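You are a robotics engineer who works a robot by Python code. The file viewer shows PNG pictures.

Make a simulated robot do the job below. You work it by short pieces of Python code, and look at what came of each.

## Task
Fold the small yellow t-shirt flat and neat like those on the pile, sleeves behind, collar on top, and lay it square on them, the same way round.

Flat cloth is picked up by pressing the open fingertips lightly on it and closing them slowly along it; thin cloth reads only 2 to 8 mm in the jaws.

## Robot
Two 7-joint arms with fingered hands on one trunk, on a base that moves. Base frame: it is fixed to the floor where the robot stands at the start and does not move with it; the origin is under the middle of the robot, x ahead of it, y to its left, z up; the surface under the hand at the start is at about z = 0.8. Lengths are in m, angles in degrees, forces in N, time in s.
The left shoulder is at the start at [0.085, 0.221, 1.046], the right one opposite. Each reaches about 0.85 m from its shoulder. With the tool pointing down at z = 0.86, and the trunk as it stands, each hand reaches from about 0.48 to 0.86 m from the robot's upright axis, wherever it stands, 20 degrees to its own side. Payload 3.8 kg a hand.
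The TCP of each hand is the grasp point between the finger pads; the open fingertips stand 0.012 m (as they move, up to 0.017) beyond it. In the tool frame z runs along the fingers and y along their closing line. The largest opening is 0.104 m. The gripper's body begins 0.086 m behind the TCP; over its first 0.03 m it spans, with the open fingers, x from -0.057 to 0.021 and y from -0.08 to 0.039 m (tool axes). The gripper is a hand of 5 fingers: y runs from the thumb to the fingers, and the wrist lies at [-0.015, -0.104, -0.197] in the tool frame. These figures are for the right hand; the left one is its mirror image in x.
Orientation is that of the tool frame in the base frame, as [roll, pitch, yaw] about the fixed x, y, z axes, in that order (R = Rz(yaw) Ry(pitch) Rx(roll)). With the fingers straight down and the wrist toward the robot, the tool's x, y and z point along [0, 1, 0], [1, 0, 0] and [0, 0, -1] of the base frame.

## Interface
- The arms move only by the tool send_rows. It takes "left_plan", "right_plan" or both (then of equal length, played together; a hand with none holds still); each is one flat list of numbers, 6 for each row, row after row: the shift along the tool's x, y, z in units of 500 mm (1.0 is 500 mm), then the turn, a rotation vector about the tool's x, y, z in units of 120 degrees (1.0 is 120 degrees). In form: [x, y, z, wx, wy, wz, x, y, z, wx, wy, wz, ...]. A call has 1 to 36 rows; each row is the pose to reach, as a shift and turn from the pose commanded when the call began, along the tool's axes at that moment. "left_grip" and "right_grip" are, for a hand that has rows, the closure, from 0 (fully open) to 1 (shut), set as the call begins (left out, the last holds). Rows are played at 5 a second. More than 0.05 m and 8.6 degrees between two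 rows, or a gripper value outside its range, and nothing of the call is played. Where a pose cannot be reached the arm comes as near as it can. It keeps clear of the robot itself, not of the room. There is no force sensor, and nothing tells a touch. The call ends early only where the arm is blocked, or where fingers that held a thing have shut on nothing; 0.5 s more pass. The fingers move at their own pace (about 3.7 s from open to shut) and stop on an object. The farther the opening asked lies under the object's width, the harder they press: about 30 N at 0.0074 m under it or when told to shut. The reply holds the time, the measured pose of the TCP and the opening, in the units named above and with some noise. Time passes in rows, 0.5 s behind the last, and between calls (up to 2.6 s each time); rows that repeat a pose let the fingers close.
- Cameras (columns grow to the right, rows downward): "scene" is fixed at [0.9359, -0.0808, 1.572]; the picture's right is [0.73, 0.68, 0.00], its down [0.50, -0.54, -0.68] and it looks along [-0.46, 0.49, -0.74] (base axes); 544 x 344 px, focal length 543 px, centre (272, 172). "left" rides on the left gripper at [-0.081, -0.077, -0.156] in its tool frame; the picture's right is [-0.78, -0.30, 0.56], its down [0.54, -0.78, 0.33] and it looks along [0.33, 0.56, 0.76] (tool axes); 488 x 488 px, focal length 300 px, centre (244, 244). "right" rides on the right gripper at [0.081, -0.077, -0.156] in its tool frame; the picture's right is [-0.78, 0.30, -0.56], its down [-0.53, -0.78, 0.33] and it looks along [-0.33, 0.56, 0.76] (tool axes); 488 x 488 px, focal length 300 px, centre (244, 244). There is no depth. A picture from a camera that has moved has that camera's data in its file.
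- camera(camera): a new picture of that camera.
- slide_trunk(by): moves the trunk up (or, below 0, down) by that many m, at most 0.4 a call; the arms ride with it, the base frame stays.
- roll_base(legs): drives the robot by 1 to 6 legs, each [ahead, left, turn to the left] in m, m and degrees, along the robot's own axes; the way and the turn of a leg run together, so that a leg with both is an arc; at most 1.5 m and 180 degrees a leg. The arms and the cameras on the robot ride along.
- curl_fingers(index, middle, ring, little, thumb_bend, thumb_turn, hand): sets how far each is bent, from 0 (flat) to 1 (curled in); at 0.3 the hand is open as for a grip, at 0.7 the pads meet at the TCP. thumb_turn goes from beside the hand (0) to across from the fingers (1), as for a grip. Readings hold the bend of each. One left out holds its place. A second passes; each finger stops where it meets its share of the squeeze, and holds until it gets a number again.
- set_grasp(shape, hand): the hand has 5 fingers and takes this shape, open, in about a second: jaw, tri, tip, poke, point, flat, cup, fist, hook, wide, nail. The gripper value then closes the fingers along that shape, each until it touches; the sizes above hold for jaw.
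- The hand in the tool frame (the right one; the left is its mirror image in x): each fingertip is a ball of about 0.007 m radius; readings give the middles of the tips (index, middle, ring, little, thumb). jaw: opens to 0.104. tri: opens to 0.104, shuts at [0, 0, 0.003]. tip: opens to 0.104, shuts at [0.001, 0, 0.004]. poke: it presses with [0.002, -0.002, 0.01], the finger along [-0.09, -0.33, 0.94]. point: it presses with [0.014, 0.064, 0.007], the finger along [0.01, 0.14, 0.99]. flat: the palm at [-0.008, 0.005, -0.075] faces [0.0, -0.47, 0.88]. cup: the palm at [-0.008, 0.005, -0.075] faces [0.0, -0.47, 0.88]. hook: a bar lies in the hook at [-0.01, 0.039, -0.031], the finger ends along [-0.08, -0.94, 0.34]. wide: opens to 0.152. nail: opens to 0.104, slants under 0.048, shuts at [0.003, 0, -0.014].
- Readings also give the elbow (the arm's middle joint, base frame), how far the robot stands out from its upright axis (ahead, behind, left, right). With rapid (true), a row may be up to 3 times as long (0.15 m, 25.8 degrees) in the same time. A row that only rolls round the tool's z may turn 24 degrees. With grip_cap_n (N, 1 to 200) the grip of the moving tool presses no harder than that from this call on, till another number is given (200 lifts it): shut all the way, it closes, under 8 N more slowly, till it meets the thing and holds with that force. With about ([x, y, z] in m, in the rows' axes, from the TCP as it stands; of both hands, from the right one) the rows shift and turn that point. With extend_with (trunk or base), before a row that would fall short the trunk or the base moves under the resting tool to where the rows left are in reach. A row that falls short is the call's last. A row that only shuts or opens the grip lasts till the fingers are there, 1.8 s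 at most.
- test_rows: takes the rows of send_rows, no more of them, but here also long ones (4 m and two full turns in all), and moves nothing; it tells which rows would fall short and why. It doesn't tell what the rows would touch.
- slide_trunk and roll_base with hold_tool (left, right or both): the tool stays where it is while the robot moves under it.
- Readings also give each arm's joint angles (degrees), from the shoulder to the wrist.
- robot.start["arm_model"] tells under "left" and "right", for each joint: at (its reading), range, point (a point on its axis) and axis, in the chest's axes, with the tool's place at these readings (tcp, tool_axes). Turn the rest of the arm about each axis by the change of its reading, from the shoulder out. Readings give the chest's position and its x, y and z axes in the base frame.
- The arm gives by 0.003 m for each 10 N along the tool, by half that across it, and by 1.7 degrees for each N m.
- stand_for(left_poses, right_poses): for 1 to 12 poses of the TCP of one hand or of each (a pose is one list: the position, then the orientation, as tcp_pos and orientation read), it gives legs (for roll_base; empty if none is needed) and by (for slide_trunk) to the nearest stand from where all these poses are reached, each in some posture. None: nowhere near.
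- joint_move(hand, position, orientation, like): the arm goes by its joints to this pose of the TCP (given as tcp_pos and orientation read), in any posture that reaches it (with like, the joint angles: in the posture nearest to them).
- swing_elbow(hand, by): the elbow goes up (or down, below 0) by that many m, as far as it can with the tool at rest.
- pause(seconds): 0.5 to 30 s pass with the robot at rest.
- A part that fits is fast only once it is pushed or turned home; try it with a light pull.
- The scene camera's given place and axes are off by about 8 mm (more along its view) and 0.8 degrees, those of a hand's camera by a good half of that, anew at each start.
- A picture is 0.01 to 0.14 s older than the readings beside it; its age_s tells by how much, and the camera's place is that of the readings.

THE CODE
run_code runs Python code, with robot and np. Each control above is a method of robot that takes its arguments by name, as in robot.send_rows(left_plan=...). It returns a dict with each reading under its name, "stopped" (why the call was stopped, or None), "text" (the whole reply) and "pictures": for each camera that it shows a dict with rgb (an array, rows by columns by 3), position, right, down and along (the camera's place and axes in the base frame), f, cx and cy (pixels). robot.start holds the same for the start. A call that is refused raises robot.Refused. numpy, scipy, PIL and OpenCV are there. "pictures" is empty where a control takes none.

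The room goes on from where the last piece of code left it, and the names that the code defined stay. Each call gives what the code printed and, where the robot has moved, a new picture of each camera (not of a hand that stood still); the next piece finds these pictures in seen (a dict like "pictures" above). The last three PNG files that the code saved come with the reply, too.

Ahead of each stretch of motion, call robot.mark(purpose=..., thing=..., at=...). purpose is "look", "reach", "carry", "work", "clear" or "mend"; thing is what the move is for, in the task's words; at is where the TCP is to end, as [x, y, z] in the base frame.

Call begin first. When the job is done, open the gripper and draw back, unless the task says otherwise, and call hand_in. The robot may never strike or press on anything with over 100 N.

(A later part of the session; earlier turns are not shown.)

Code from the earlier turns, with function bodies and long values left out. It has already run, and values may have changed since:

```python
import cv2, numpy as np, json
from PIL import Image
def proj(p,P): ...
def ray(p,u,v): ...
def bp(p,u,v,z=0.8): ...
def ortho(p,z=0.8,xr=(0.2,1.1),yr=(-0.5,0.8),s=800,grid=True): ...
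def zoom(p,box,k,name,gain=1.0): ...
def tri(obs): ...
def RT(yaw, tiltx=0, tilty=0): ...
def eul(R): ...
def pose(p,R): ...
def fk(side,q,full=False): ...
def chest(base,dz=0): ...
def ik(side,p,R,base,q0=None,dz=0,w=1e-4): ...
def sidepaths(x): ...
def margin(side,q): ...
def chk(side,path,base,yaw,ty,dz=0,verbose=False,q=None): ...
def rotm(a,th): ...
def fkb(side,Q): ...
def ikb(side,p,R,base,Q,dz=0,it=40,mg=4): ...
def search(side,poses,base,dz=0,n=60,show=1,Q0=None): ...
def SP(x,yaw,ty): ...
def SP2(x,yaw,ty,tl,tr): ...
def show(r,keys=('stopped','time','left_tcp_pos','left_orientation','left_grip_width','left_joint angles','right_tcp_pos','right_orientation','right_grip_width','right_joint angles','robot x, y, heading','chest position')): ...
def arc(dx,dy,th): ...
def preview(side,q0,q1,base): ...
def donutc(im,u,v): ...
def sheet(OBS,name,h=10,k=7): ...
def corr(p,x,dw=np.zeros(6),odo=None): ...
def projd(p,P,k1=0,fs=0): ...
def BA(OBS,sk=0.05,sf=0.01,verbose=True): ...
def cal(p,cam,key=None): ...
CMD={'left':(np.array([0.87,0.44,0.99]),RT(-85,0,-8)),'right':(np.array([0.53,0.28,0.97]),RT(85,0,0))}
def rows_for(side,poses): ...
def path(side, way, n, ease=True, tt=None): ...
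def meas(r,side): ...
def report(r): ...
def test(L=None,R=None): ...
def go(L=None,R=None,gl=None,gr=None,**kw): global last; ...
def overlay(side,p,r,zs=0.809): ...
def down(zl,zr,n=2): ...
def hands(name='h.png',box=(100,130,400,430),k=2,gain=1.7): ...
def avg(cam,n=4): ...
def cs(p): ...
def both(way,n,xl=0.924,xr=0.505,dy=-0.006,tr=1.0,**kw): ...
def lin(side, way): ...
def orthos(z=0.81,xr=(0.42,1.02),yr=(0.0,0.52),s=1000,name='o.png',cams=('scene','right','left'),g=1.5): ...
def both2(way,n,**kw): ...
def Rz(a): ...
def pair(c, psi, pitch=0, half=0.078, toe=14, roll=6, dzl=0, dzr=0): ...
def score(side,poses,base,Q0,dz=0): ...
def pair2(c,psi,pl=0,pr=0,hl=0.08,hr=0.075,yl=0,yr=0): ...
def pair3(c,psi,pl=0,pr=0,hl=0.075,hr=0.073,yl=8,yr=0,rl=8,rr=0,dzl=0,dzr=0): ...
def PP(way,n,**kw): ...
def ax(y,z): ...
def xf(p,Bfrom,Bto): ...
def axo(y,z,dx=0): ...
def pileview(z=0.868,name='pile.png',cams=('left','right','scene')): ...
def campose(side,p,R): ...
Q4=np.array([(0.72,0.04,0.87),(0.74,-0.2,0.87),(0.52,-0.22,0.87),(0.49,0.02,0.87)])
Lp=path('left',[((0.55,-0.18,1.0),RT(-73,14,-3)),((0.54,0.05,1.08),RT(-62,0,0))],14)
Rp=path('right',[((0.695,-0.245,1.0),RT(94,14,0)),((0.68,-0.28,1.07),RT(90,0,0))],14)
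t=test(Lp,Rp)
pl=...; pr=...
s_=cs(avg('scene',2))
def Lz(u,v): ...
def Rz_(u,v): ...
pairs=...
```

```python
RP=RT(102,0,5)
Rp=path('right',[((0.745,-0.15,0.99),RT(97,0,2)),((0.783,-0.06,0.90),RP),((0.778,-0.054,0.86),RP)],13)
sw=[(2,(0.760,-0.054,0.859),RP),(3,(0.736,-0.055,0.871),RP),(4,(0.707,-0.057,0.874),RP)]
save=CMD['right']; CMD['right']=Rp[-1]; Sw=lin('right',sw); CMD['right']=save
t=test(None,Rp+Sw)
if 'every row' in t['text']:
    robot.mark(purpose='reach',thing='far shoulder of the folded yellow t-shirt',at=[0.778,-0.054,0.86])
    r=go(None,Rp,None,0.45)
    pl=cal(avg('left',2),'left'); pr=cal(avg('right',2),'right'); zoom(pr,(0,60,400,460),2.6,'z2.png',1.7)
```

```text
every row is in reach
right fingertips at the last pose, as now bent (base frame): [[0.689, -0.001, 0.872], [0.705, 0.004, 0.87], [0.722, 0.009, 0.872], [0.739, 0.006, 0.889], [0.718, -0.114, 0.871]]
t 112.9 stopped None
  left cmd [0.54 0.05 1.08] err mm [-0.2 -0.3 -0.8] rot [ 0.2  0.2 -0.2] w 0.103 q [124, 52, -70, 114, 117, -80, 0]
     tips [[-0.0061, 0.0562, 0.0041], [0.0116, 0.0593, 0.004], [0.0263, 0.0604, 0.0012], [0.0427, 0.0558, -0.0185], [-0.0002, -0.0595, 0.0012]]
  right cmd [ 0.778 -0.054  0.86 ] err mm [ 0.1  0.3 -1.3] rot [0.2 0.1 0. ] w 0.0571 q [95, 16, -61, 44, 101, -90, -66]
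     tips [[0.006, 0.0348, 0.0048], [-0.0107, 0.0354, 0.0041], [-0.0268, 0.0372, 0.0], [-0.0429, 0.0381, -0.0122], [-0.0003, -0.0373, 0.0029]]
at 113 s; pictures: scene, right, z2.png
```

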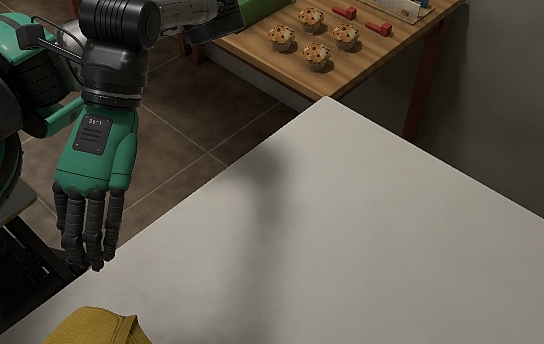

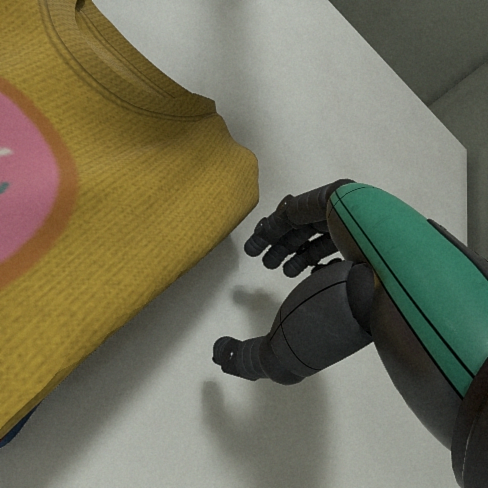

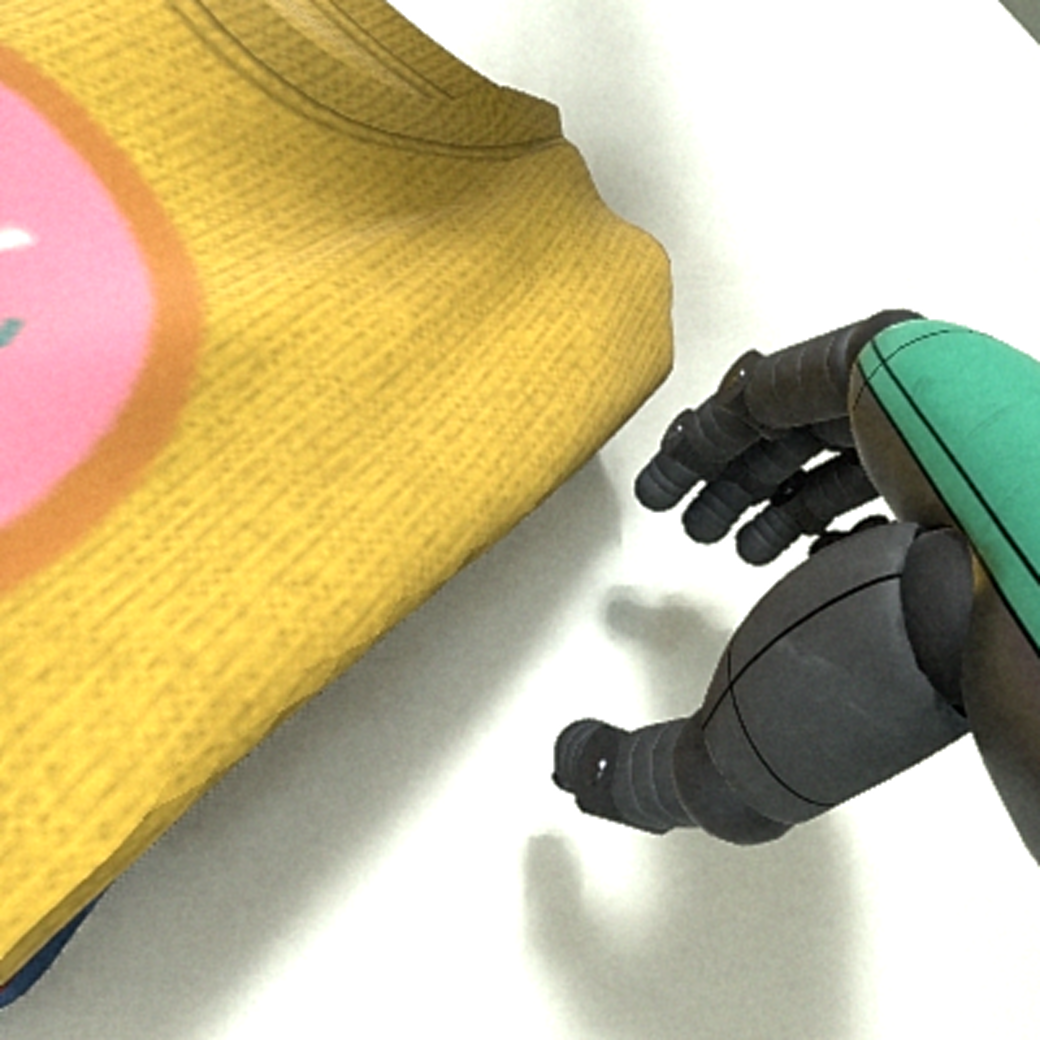

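```python
print(pr['position'].round(3))
for (u,v) in [(258,198),(200,262),(120,328),(40,402)]: print([bp(pr,u,v,z).round(3).tolist() for z in (0.86,0.875)])
robot.mark(purpose='mend',thing='tuck in the far shoulder of the folded yellow t-shirt',at=[0.707,-0.057,0.874])
Sw=lin('right',sw); r=go(None,Sw)
pl=cal(avg('left',2),'left'); zoom(pl,(160,100,450,390),3.6,'z1.png',1.5)
```

```text
[ 0.729 -0.15   1.017]
[[0.746, 0.013, 0.86], [0.745, -0.003, 0.875]]
[[0.742, -0.06, 0.86], [0.741, -0.069, 0.875]]
[[0.732, -0.116, 0.86], [0.732, -0.12, 0.875]]
[[0.727, -0.156, 0.86], [0.727, -0.155, 0.875]]
t 115.1 stopped None
  left cmd [0.54 0.05 1.08] err mm [-0.2 -0.2 -0.9] rot [ 0.2  0.3 -0.2] w 0.103 q [124, 52, -69, 113, 117, -80, 0]
     tips [[-0.0061, 0.0562, 0.0041], [0.0116, 0.0593, 0.004], [0.0263, 0.0604, 0.0012], [0.0427, 0.0558, -0.0185], [-0.0002, -0.0595, 0.0012]]
  right cmd [ 0.707 -0.057  0.874] err mm [ 0.   1.7 -0.7] rot [ 0.2  0.1 -0.1] w 0.0571 q [89, 30, -61, 76, 104, -86, -50]
     tips [[0.0064, 0.0355, 0.0043], [-0.0107, 0.0354, 0.0041], [-0.0268, 0.0372, 0.0], [-0.0429, 0.0381, -0.0122], [-0.0003, -0.0373, 0.0029]]
at 115 s; pictures: scene, right, z1.png
```

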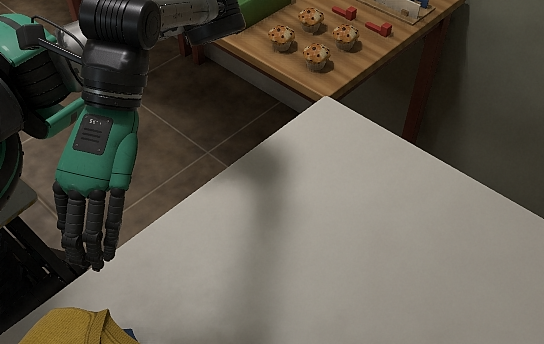

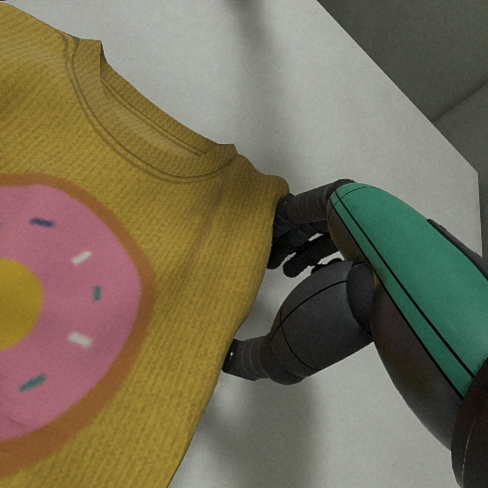

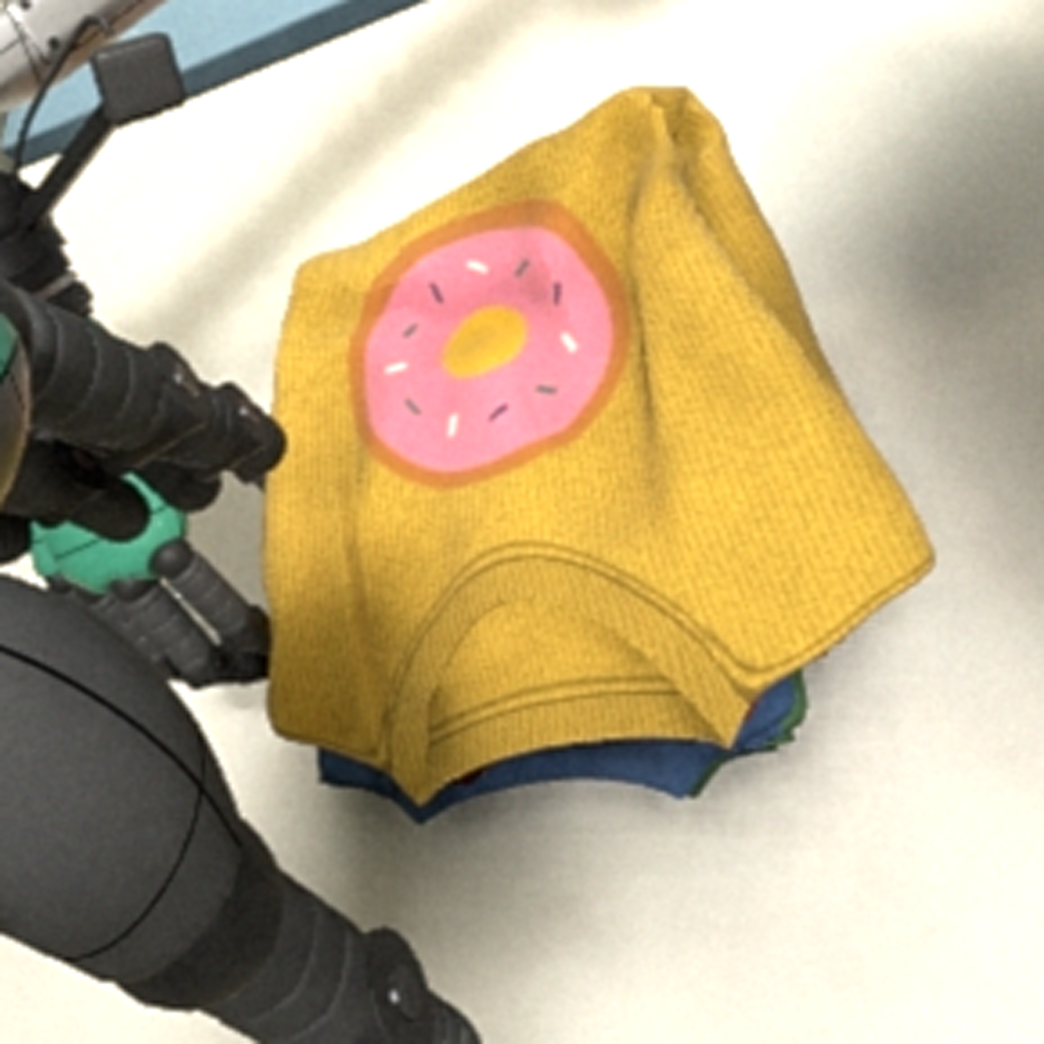

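```python
pileview(0.877)
pr=cal(avg('right',2),'right'); s_=cs(avg('scene',2))
def Lz(u,v): return (pl,160+(u+.5)/3.6-.5,100+(v+.5)/3.6-.5)
print('tipN',tri([Lz(730,748),(pr,100,40),(s_,108,309)]))
print('tipF',tri([Lz(424,803),(pr,234,144)]))
print('donut',tri([Lz(485,342),(pr,3,303)]))
print('shN',tri([Lz(932,565),(s_,55,307)]))
```

```text
tipN (array([0.5179, 0.0219, 0.8748]), [array([-0.4,  2.8]), array([-2.1, -4.4]), array([-1. ,  2.5])])
tipF (array([0.6312, 0.0408, 0.8691]), [array([-2.5,  0.9]), array([-4.4, -0.6])])
donut (array([ 0.6136, -0.1422,  0.8761]), [array([-2.4,  3.1]), array([-17.9,   1.3])])
shN (array([ 0.4595, -0.0302,  0.8808]), [array([-2.1,  4.6]), array([-4.1,  0.6])])
at 115 s; pictures: pile.png
```

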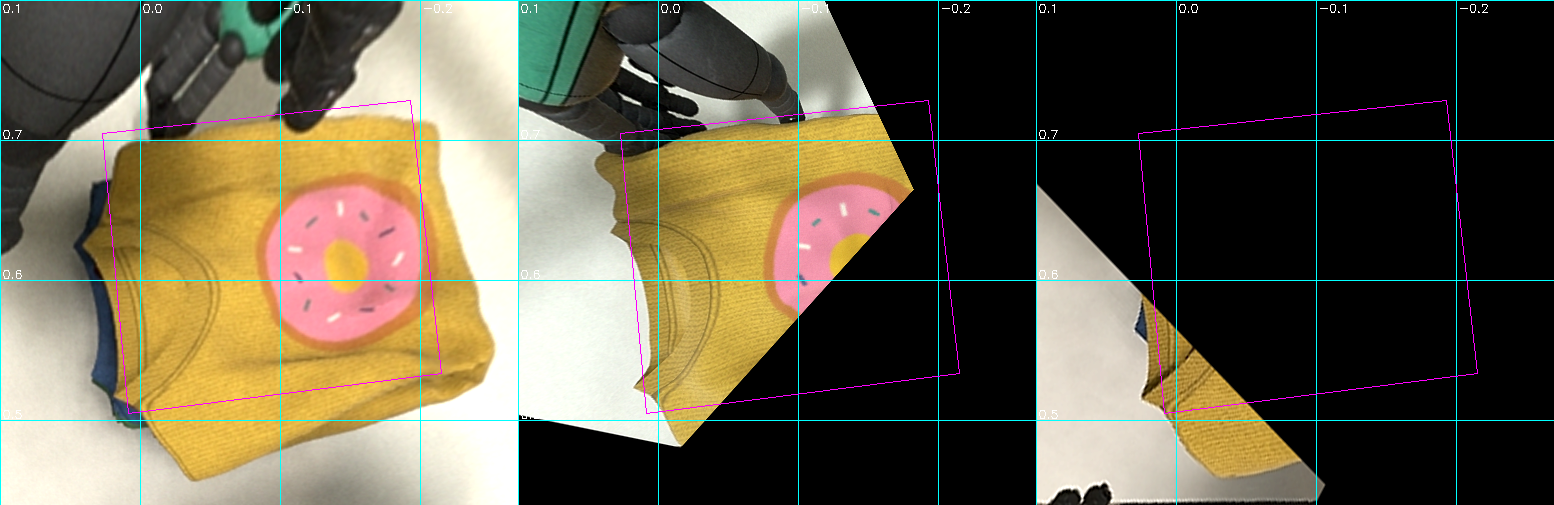

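```python
RA=RT(-100,0,-5); RB=RT(-108,0,-5)
Lp=path('left',[((0.47,-0.03,0.99),RT(-85,0,-3)),((0.433,-0.083,0.90),RA),((0.434,-0.086,0.86),RA)],13)
swl=[(3,(0.458,-0.083,0.861),RT(-102,0,-5)),(3,(0.478,-0.079,0.870),RT(-105,0,-5)),(3,(0.497,-0.075,0.873),RB)]
save=CMD['left']; CMD['left']=Lp[-1]; Sw=lin('left',swl); CMD['left']=save
t=test(Lp+Sw,None)
if 'every row' in t['text']:
    robot.mark(purpose='reach',thing='near shoulder of the folded yellow t-shirt',at=[0.434,-0.086,0.86])
    r=go(Lp,None,0.45,None)
```

```text
every row is in reach
left fingertips at the last pose, as now bent (base frame): [[0.473, -0.126, 0.866], [0.488, -0.134, 0.868], [0.503, -0.14, 0.872], [0.517, -0.141, 0.893], [0.515, -0.017, 0.873]]
t 119.0 stopped None
  left cmd [ 0.434 -0.086  0.86 ] err mm [-1.2  1.1 -0.5] rot [ 0.1  0.1 -0.4] w 0.0568 q [105, 38, -87, 135, 95, -56, -14]
     tips [[-0.0061, 0.0359, 0.0043], [0.0106, 0.0357, 0.0037], [0.0273, 0.0369, 0.0011], [0.0432, 0.0389, -0.0117], [-0.0004, -0.0372, 0.0029]]
  right cmd [ 0.707 -0.057  0.874] err mm [ 0.   1.6 -0.7] rot [0.2 0.2 0. ] w 0.0574 q [89, 30, -61, 75, 104, -86, -50]
     tips [[0.0064, 0.0355, 0.0043], [-0.0107, 0.0354, 0.0041], [-0.0268, 0.0372, 0.0], [-0.0429, 0.0381, -0.0122], [-0.0003, -0.0373, 0.0029]]
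at 119 s; pictures: scene, left
```

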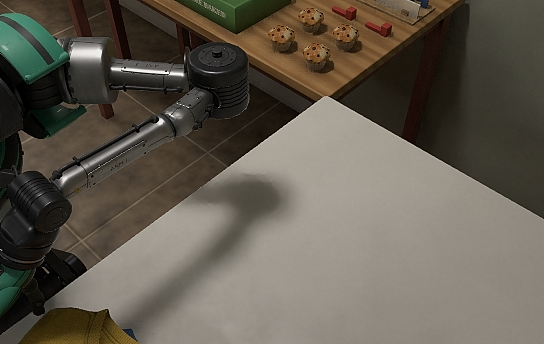

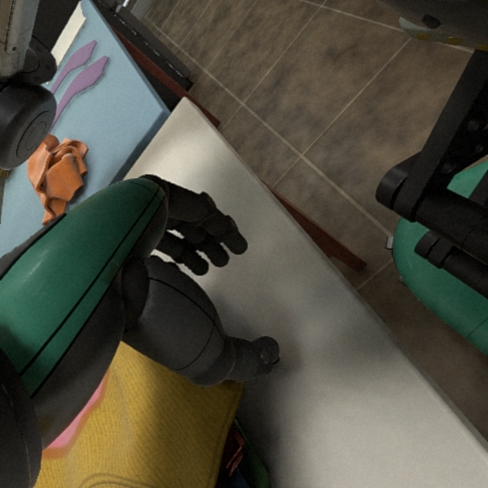

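```python
robot.mark(purpose='mend',thing='square the near side of the folded yellow t-shirt',at=[0.497,-0.075,0.873])
r=go(lin('left',swl),None); pileview(0.88)
pr=cal(avg('right',2),'right'); zoom(pr,(0,0,400,488),2.2,'z2.png',1.6)
```

```text
t 121.3 stopped None
  left cmd [ 0.497 -0.075  0.873] err mm [-1.1  0.5  0.1] rot [ 0.  -0.1 -0.4] w 0.0591 q [103, 35, -82, 120, 107, -64, -36]
     tips [[-0.0061, 0.0348, 0.0042], [0.0106, 0.0357, 0.0037], [0.0271, 0.0359, 0.0008], [0.043, 0.0372, -0.0118], [0.0017, -0.0383, 0.0026]]
  right cmd [ 0.707 -0.057  0.874] err mm [ 0.6  1.  -0.4] rot [ 0.3  0.1 -0.1] w 0.0574 q [89, 30, -61, 75, 104, -86, -50]
     tips [[0.0064, 0.0355, 0.0043], [-0.0107, 0.0354, 0.0041], [-0.0268, 0.0372, 0.0], [-0.0429, 0.0381, -0.0122], [-0.0003, -0.0373, 0.0029]]
at 122 s; pictures: scene, left, pile.png, z2.png
```

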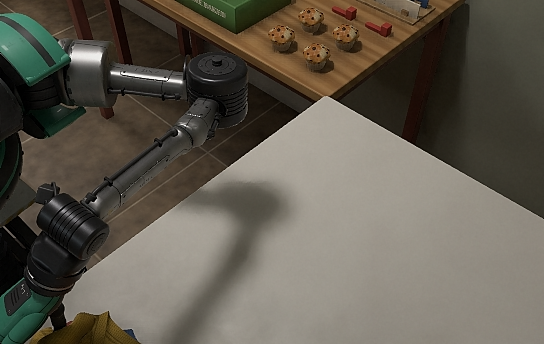

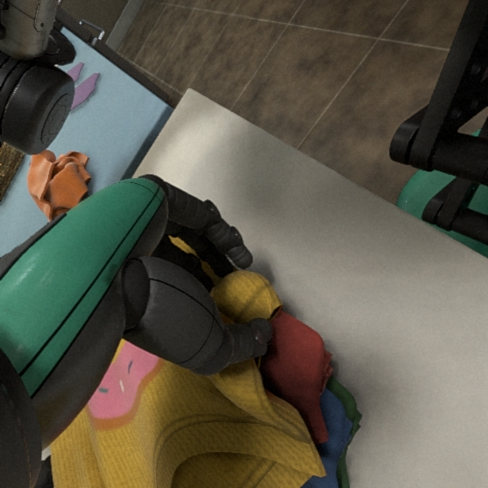

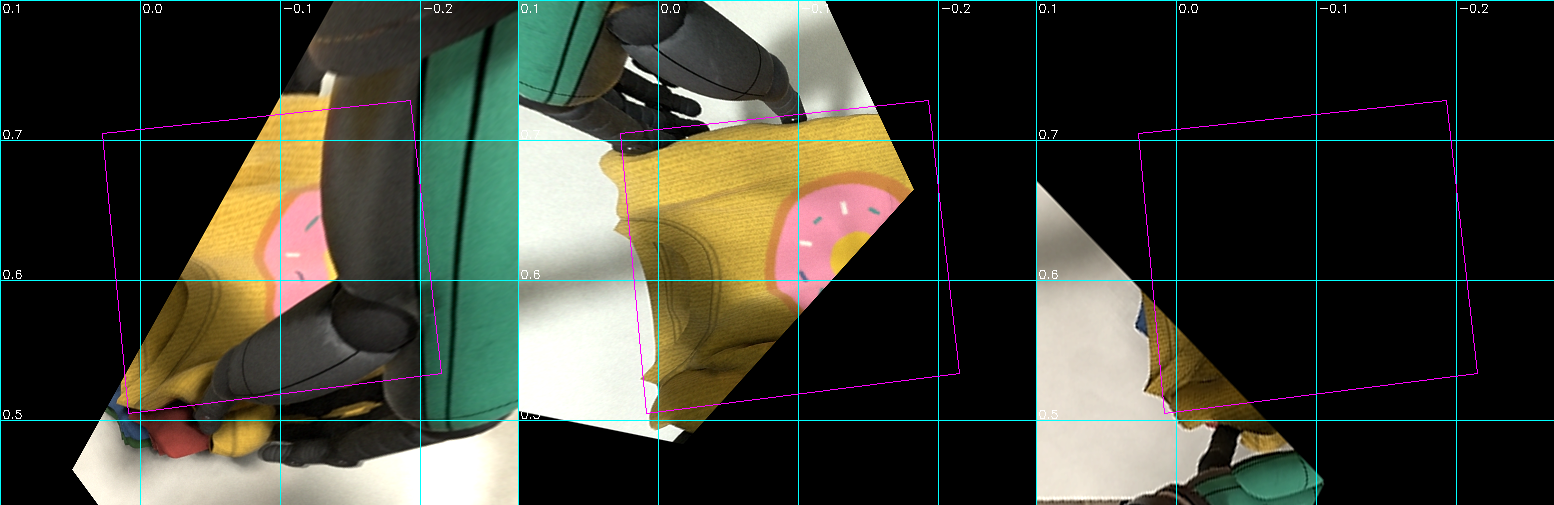

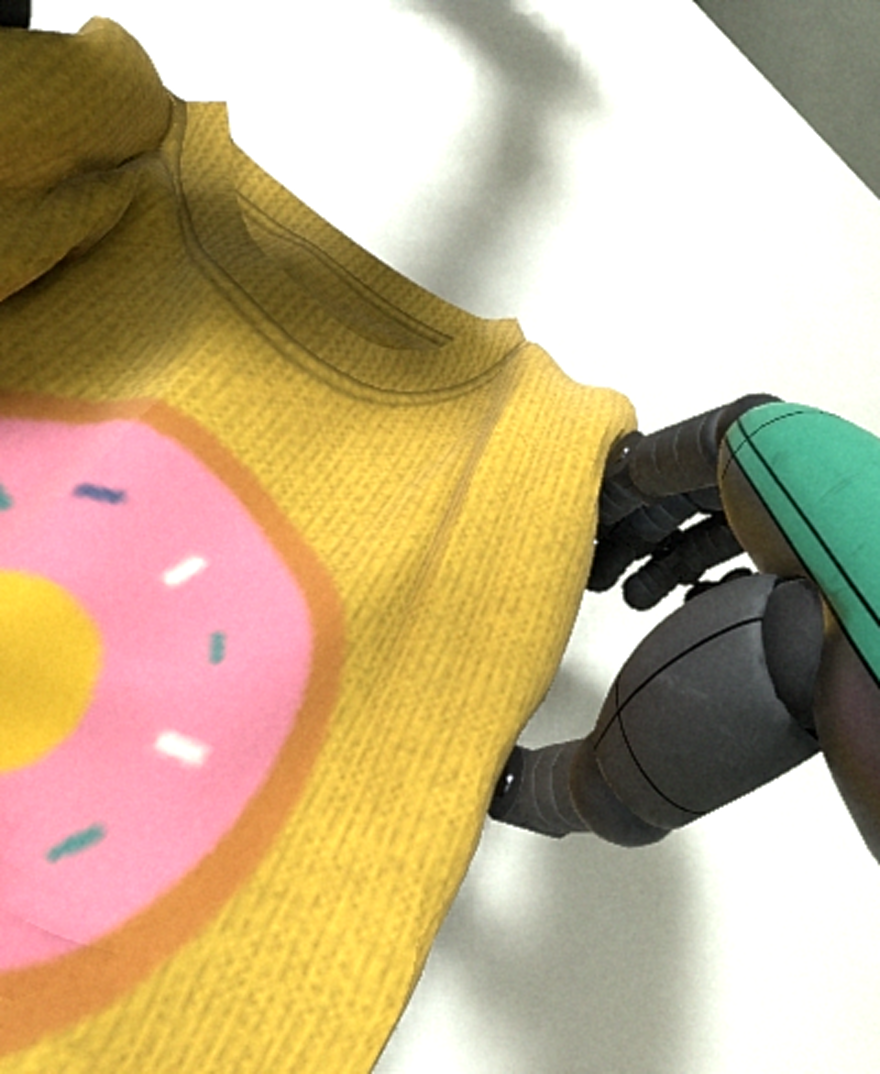

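```python
pl=cal(avg('left',4),'left'); zoom(pl,(120,220,400,488),4,'z1.png',2.0)
ims=[np.clip(ortho(pl,z,(0.44,0.62),(-0.16,0.08),2600)*2,0,255).astype(np.uint8) for z in (0.852,0.835)]
for im in ims:
    q=np.array([(0.705,0.027),(0.728,-0.193),(0.533,-0.215),(0.505,0.008)]); cv2.polylines(im,[np.c_[(0.08-q[:,1])*2600,(0.62-q[:,0])*2600].astype(np.int32)],True,(255,0,255),1)
Image.fromarray(np.hstack(ims)).save('o.png')
print(pl['position'])
for nm,(u,v) in dict(redcorner=(326,348),redtip=(325,443),bluecorner=(348,410),green=(360,415)).items(): print(nm,[bp(pl,u,v,z).round(3).tolist() for z in (0.852,0.835,0.818)])
```

```text
[0.42998035 0.02433216 1.023269  ]
redcorner [[0.484, -0.026, 0.852], [0.489, -0.031, 0.835], [0.494, -0.036, 0.818]]
redtip [[0.518, 0.006, 0.852], [0.527, 0.004, 0.835], [0.536, 0.002, 0.818]]
bluecorner [[0.497, 0.003, 0.852], [0.503, 0.001, 0.835], [0.51, -0.002, 0.818]]
green [[0.493, 0.008, 0.852], [0.5, 0.006, 0.835], [0.506, 0.005, 0.818]]
at 122 s; pictures: z1.png, o.png
```

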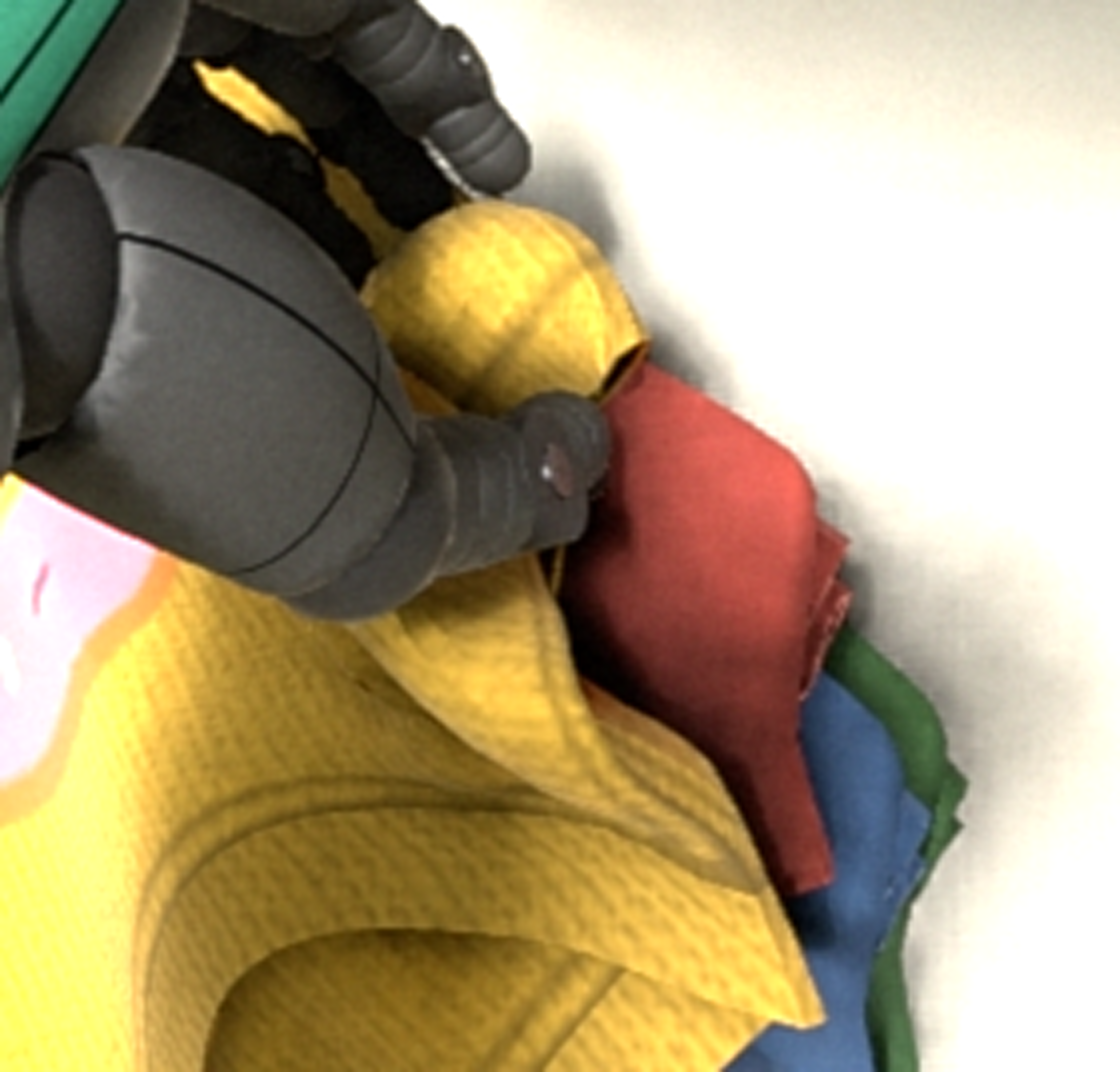

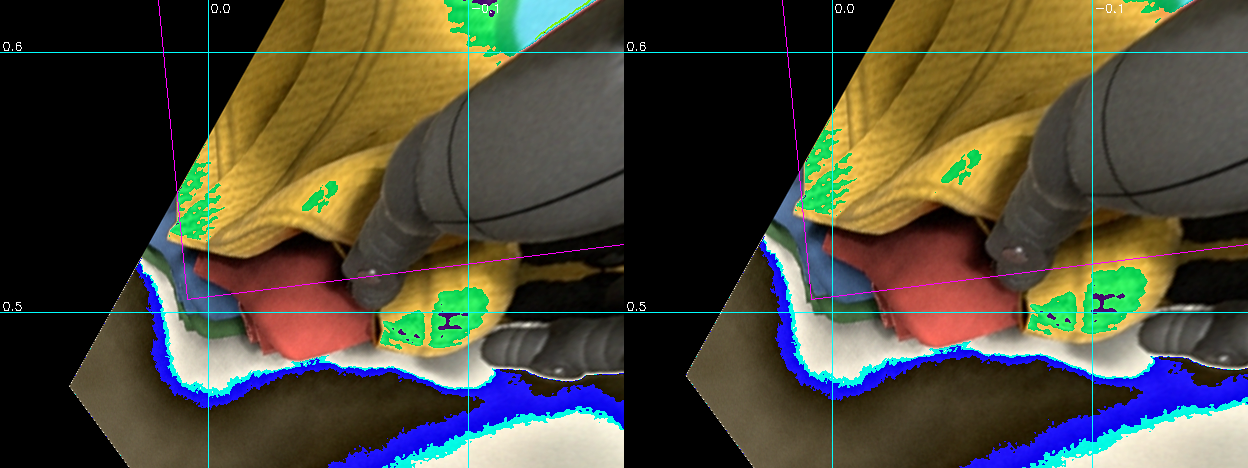

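```python
robot.mark(purpose='mend',thing='let the sides of the yellow t-shirt relax',at=[0.445,-0.08,0.875])
Lp=path('left',[((0.470,-0.077,0.876),RT(-105,0,-5)),((0.440,-0.08,0.874),RT(-100,0,-5))],8)
Rp=path('right',[((0.745,-0.057,0.877),RP),((0.775,-0.09,0.93),RT(100,0,3))],8)
t=test(Lp,Rp)
if 'every row' in t['text']:
    r=go(Lp,Rp); pileview(0.877)
```

```text
every row is in reach
left fingertips at the last pose, as now bent (base frame): [[0.429, -0.101, 0.869], [0.445, -0.107, 0.87], [0.462, -0.104, 0.874], [0.476, -0.109, 0.889], [0.444, -0.054, 0.871]]
right fingertips at the last pose, as now bent (base frame): [[0.763, -0.055, 0.926], [0.779, -0.053, 0.925], [0.795, -0.048, 0.929], [0.811, -0.044, 0.94], [0.781, -0.125, 0.926]]
t 124.2 stopped None
  left cmd [ 0.44  -0.08   0.874] err mm [-0.9  0.3 -0.5] rot [ 0.  -0.1 -0.2] w 0.0552 q [105, 39, -84, 134, 98, -58, -15]
     tips [[-0.0061, 0.0348, 0.0042], [0.0106, 0.0357, 0.0037], [0.0271, 0.0359, 0.0008], [0.043, 0.0379, -0.0125], [0.0004, -0.0364, 0.0029]]
  right cmd [ 0.775 -0.09   0.93 ] err mm [ 0.4  0.1 -0.9] rot [ 0.1 -0.  -0.1] w 0.0571 q [100, 23, -61, 53, 104, -93, -60]
     tips [[0.0064, 0.0355, 0.0043], [-0.0107, 0.0354, 0.0041], [-0.0268, 0.0372, 0.0], [-0.0429, 0.0381, -0.0122], [-0.0003, -0.0373, 0.0029]]
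at 124 s; pictures: scene, right, left, pile.png
```

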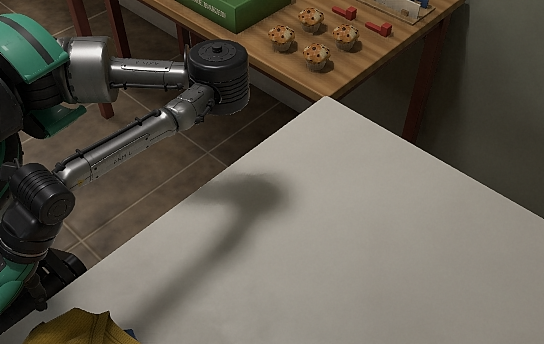

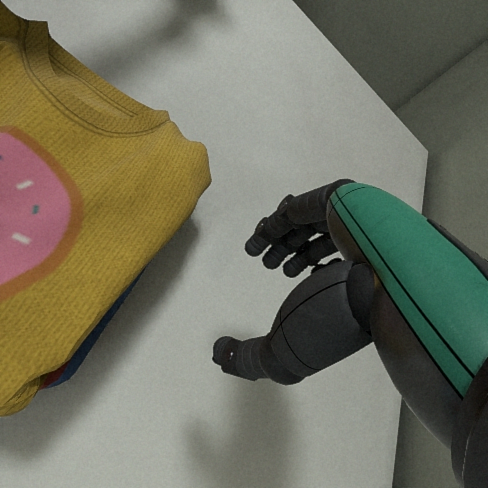

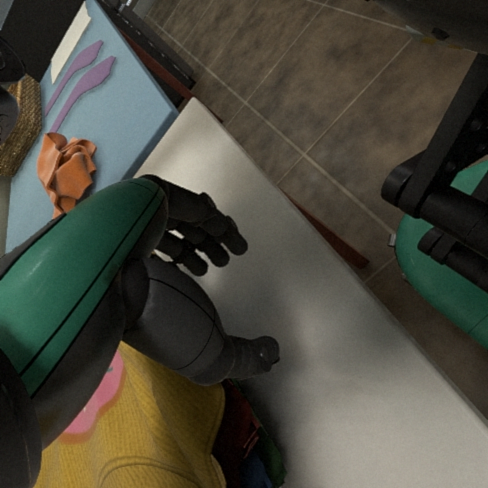

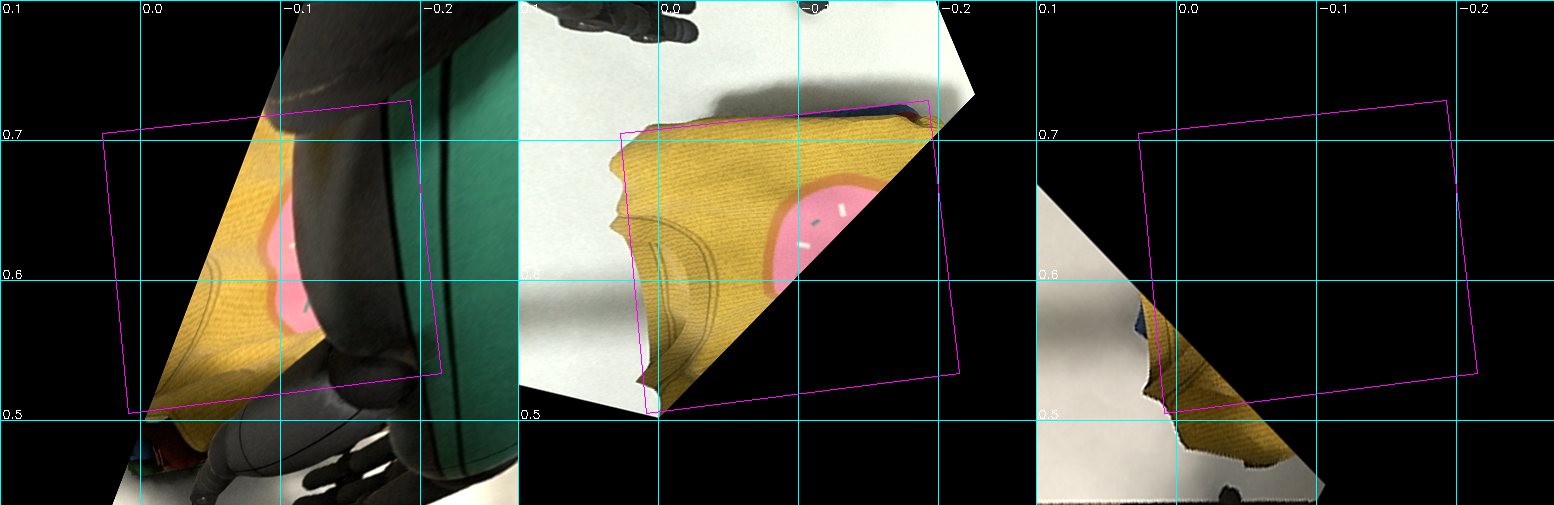

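```python
pl=cal(avg('left',4),'left'); zoom(pl,(20,300,320,488),4,'z1.png',2.4)
s_=cs(avg('scene',4)); zoom(s_,(0,280,170,344),7,'z3.png',2.6)
pr=cal(avg('right',2),'right'); zoom(pr,(0,0,260,440),2.4,'z2.png',1.6)
```

```text
at 124 s; pictures: z1.png, z3.png, z2.png
```

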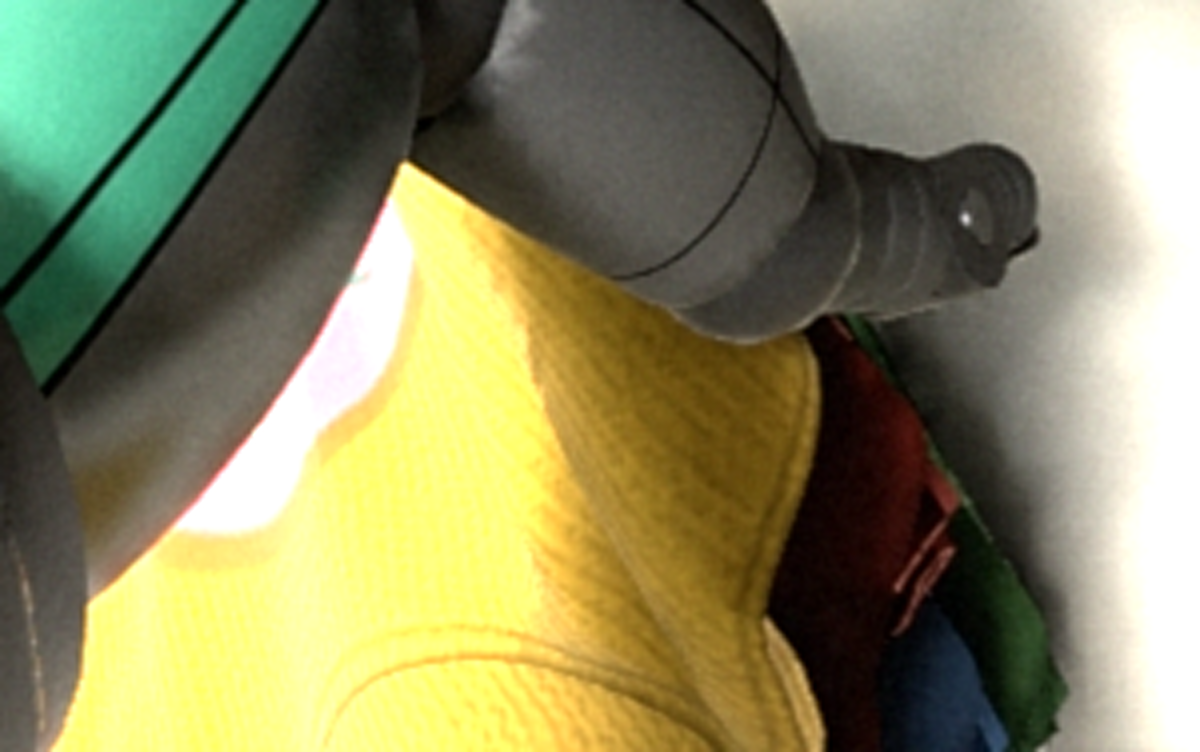

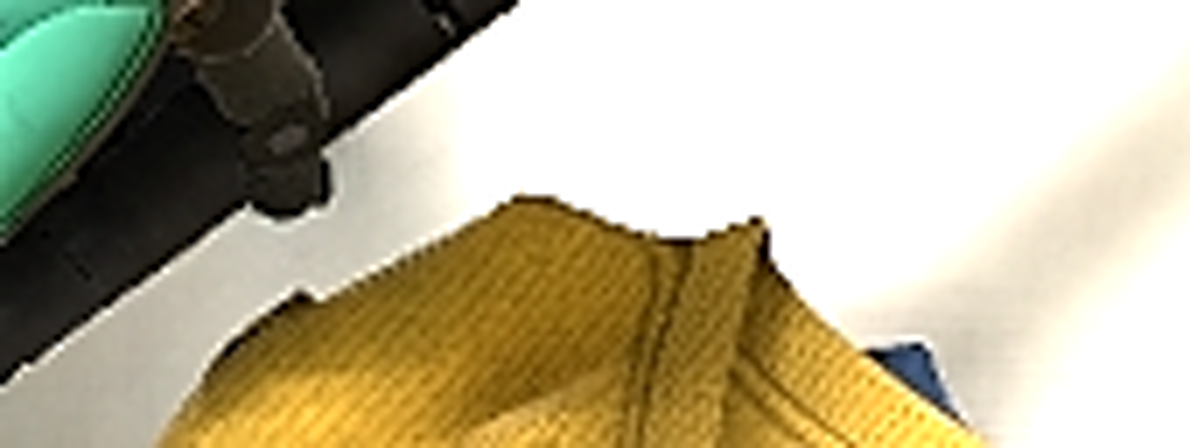

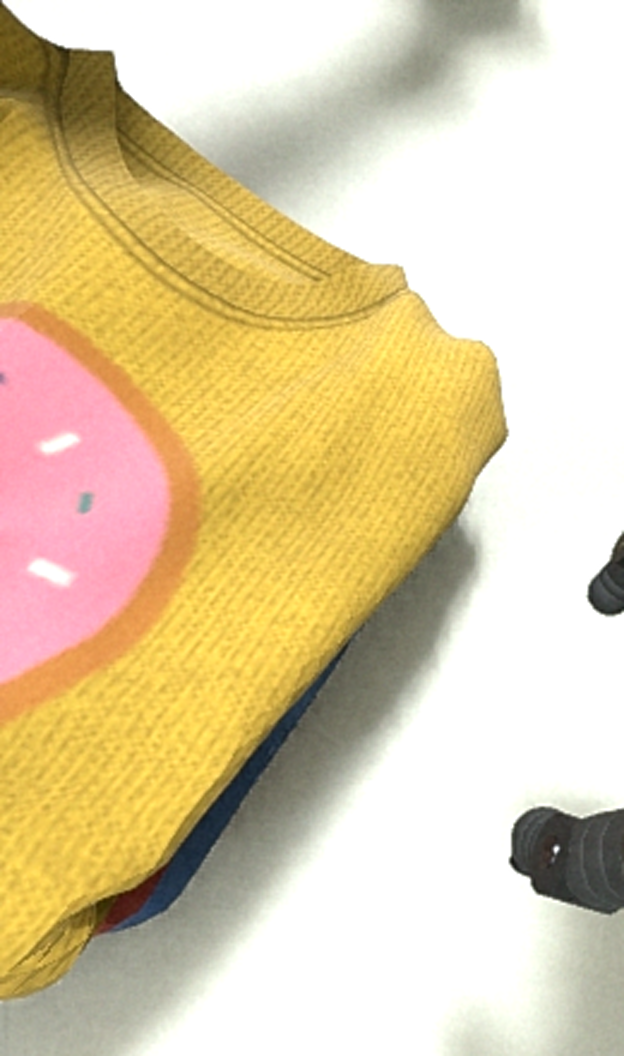

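```python
RC=RT(-120,0,-5)
Lp=lin('left',[(4,(0.444,-0.086,0.849),RC),(2,(0.4585,-0.081,0.848),RC),(5,(0.4765,-0.060,0.848),RC)])
t=test(Lp,None)
if 'every row' in t['text']:
    robot.mark(purpose='mend',thing='turn the red shirt back in line with the pile',at=[0.4765,-0.06,0.848])
    r=go(Lp,None); pileview(0.877)
    pl=cal(avg('left',4),'left'); zoom(pl,(60,240,380,488),3.6,'z1.png',2.2)
```

```text
every row is in reach
left fingertips at the last pose, as now bent (base frame): [[0.453, -0.086, 0.842], [0.467, -0.096, 0.843], [0.481, -0.104, 0.848], [0.492, -0.114, 0.861], [0.494, -0.028, 0.846]]
t 126.8 stopped None
  left cmd [ 0.4765 -0.06    0.848 ] err mm [-0.5  0.8 -0.6] rot [-0.1 -0.1 -0.2] w 0.0574 q [100, 36, -84, 121, 109, -68, -48]
     tips [[-0.0061, 0.0348, 0.0042], [0.0106, 0.0357, 0.0037], [0.0271, 0.0359, 0.0008], [0.043, 0.0397, -0.0123], [-0.0002, -0.0367, 0.0027]]
  right cmd [ 0.775 -0.09   0.93 ] err mm [ 0.1  1.  -0.8] rot [ 0.1  0.1 -0. ] w 0.0571 q [100, 23, -61, 53, 104, -93, -60]
     tips [[0.0064, 0.0355, 0.0043], [-0.0107, 0.0354, 0.0041], [-0.0268, 0.0372, 0.0], [-0.0429, 0.0381, -0.0122], [-0.0003, -0.0373, 0.0029]]
at 132 s; pictures: scene, left, pile.png, z1.png
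```

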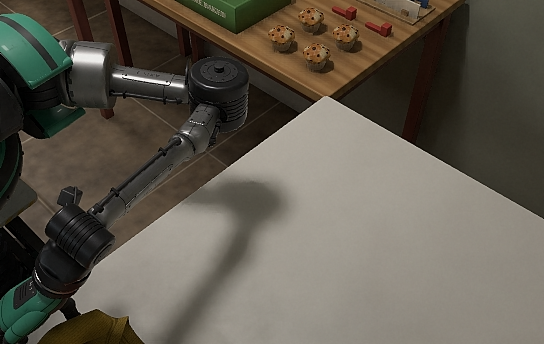

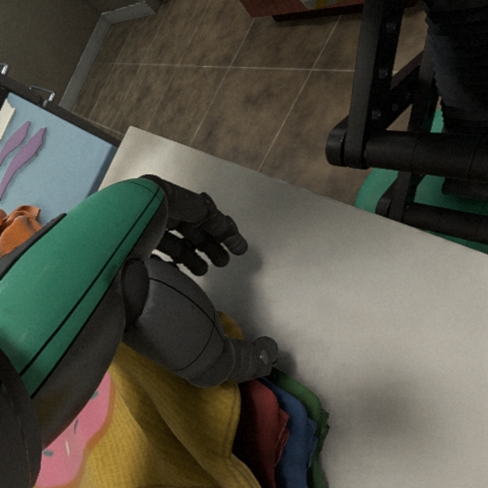

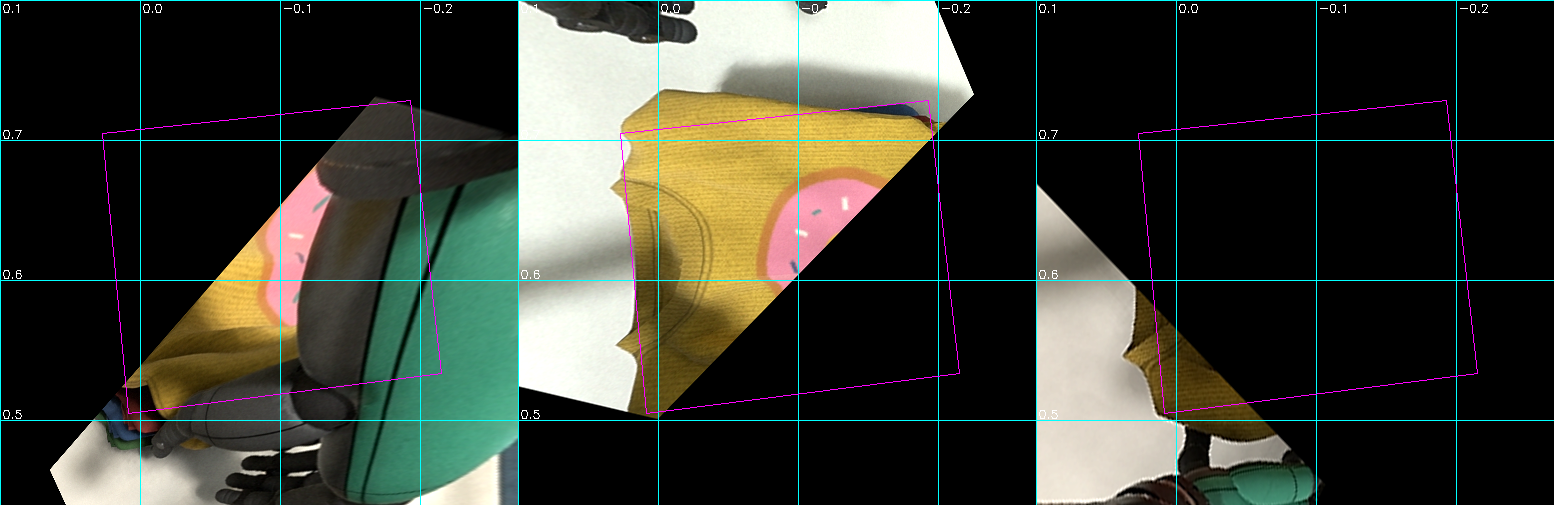

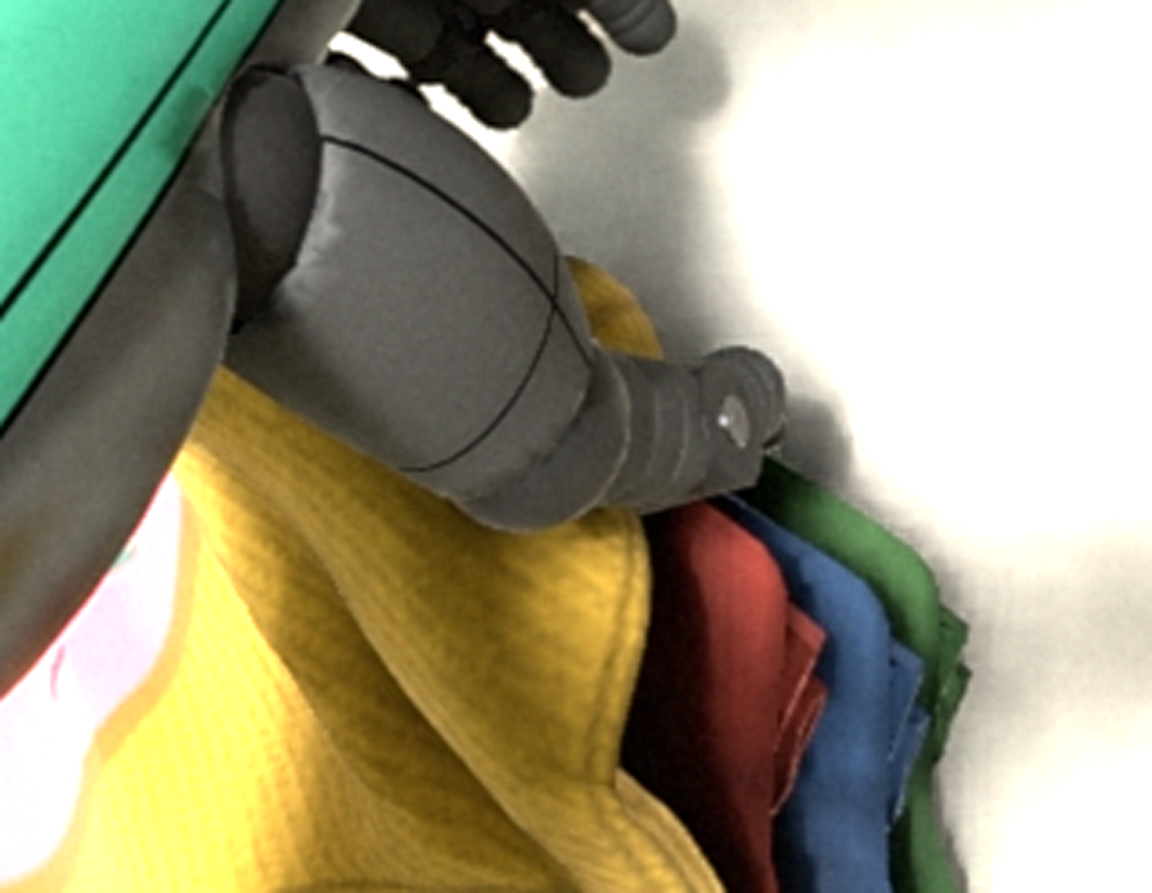

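```python
robot.mark(purpose='clear',thing='hands clear of the pile',at=[0.54,0.05,1.08])
Lp=path('left',[((0.452,-0.06,0.862),RC),((0.455,-0.04,0.95),RT(-100,0,-3)),((0.54,0.05,1.08),RT(-62,0,0))],14); Rp=path('right',[((0.68,-0.28,1.07),RT(90,0,0))],14)
t=test(Lp,Rp)
if 'every row' in t['text']:
    r=go(Lp,Rp); pileview(0.878)
    pl=cal(avg('left',3),'left'); pr=cal(avg('right',3),'right')
    zoom(pl,(190,130,450,390),4,'z1.png',1.5); zoom(pr,(0,50,290,340),3.6,'z2.png',1.7)
```

```text
every row is in reach
left fingertips at the last pose, as now bent (base frame): [[0.55, 0.016, 1.076], [0.566, 0.023, 1.076], [0.58, 0.031, 1.08], [0.596, 0.036, 1.092], [0.523, 0.082, 1.077]]
right fingertips at the last pose, as now bent (base frame): [[0.674, -0.243, 1.065], [0.691, -0.244, 1.065], [0.707, -0.242, 1.069], [0.723, -0.241, 1.081], [0.68, -0.316, 1.066]]
t 136.0 stopped None
  left cmd [0.54 0.05 1.08] err mm [-0.5  0.5  0.2] rot [ 0.  -0.1 -0.2] w 0.0563 q [126, 53, -72, 114, 118, -78, -1]
     tips [[-0.0061, 0.0348, 0.0042], [0.0106, 0.0357, 0.0037], [0.0271, 0.0359, 0.0008], [0.043, 0.0397, -0.0123], [-0.0002, -0.0367, 0.0027]]
  right cmd [ 0.68 -0.28  1.07] err mm [-0.1  0.8 -0.6] rot [-0.   0.1  0.1] w 0.0571 q [104, 56, -48, 82, 115, -106, -44]
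     tips [[0.0064, 0.0355, 0.0043], [-0.0107, 0.0354, 0.0041], [-0.0268, 0.0372, 0.0], [-0.0429, 0.0381, -0.0122], [-0.0003, -0.0373, 0.0029]]
at 136 s; pictures: scene, right, left, pile.png, z1.png, z2.png
```

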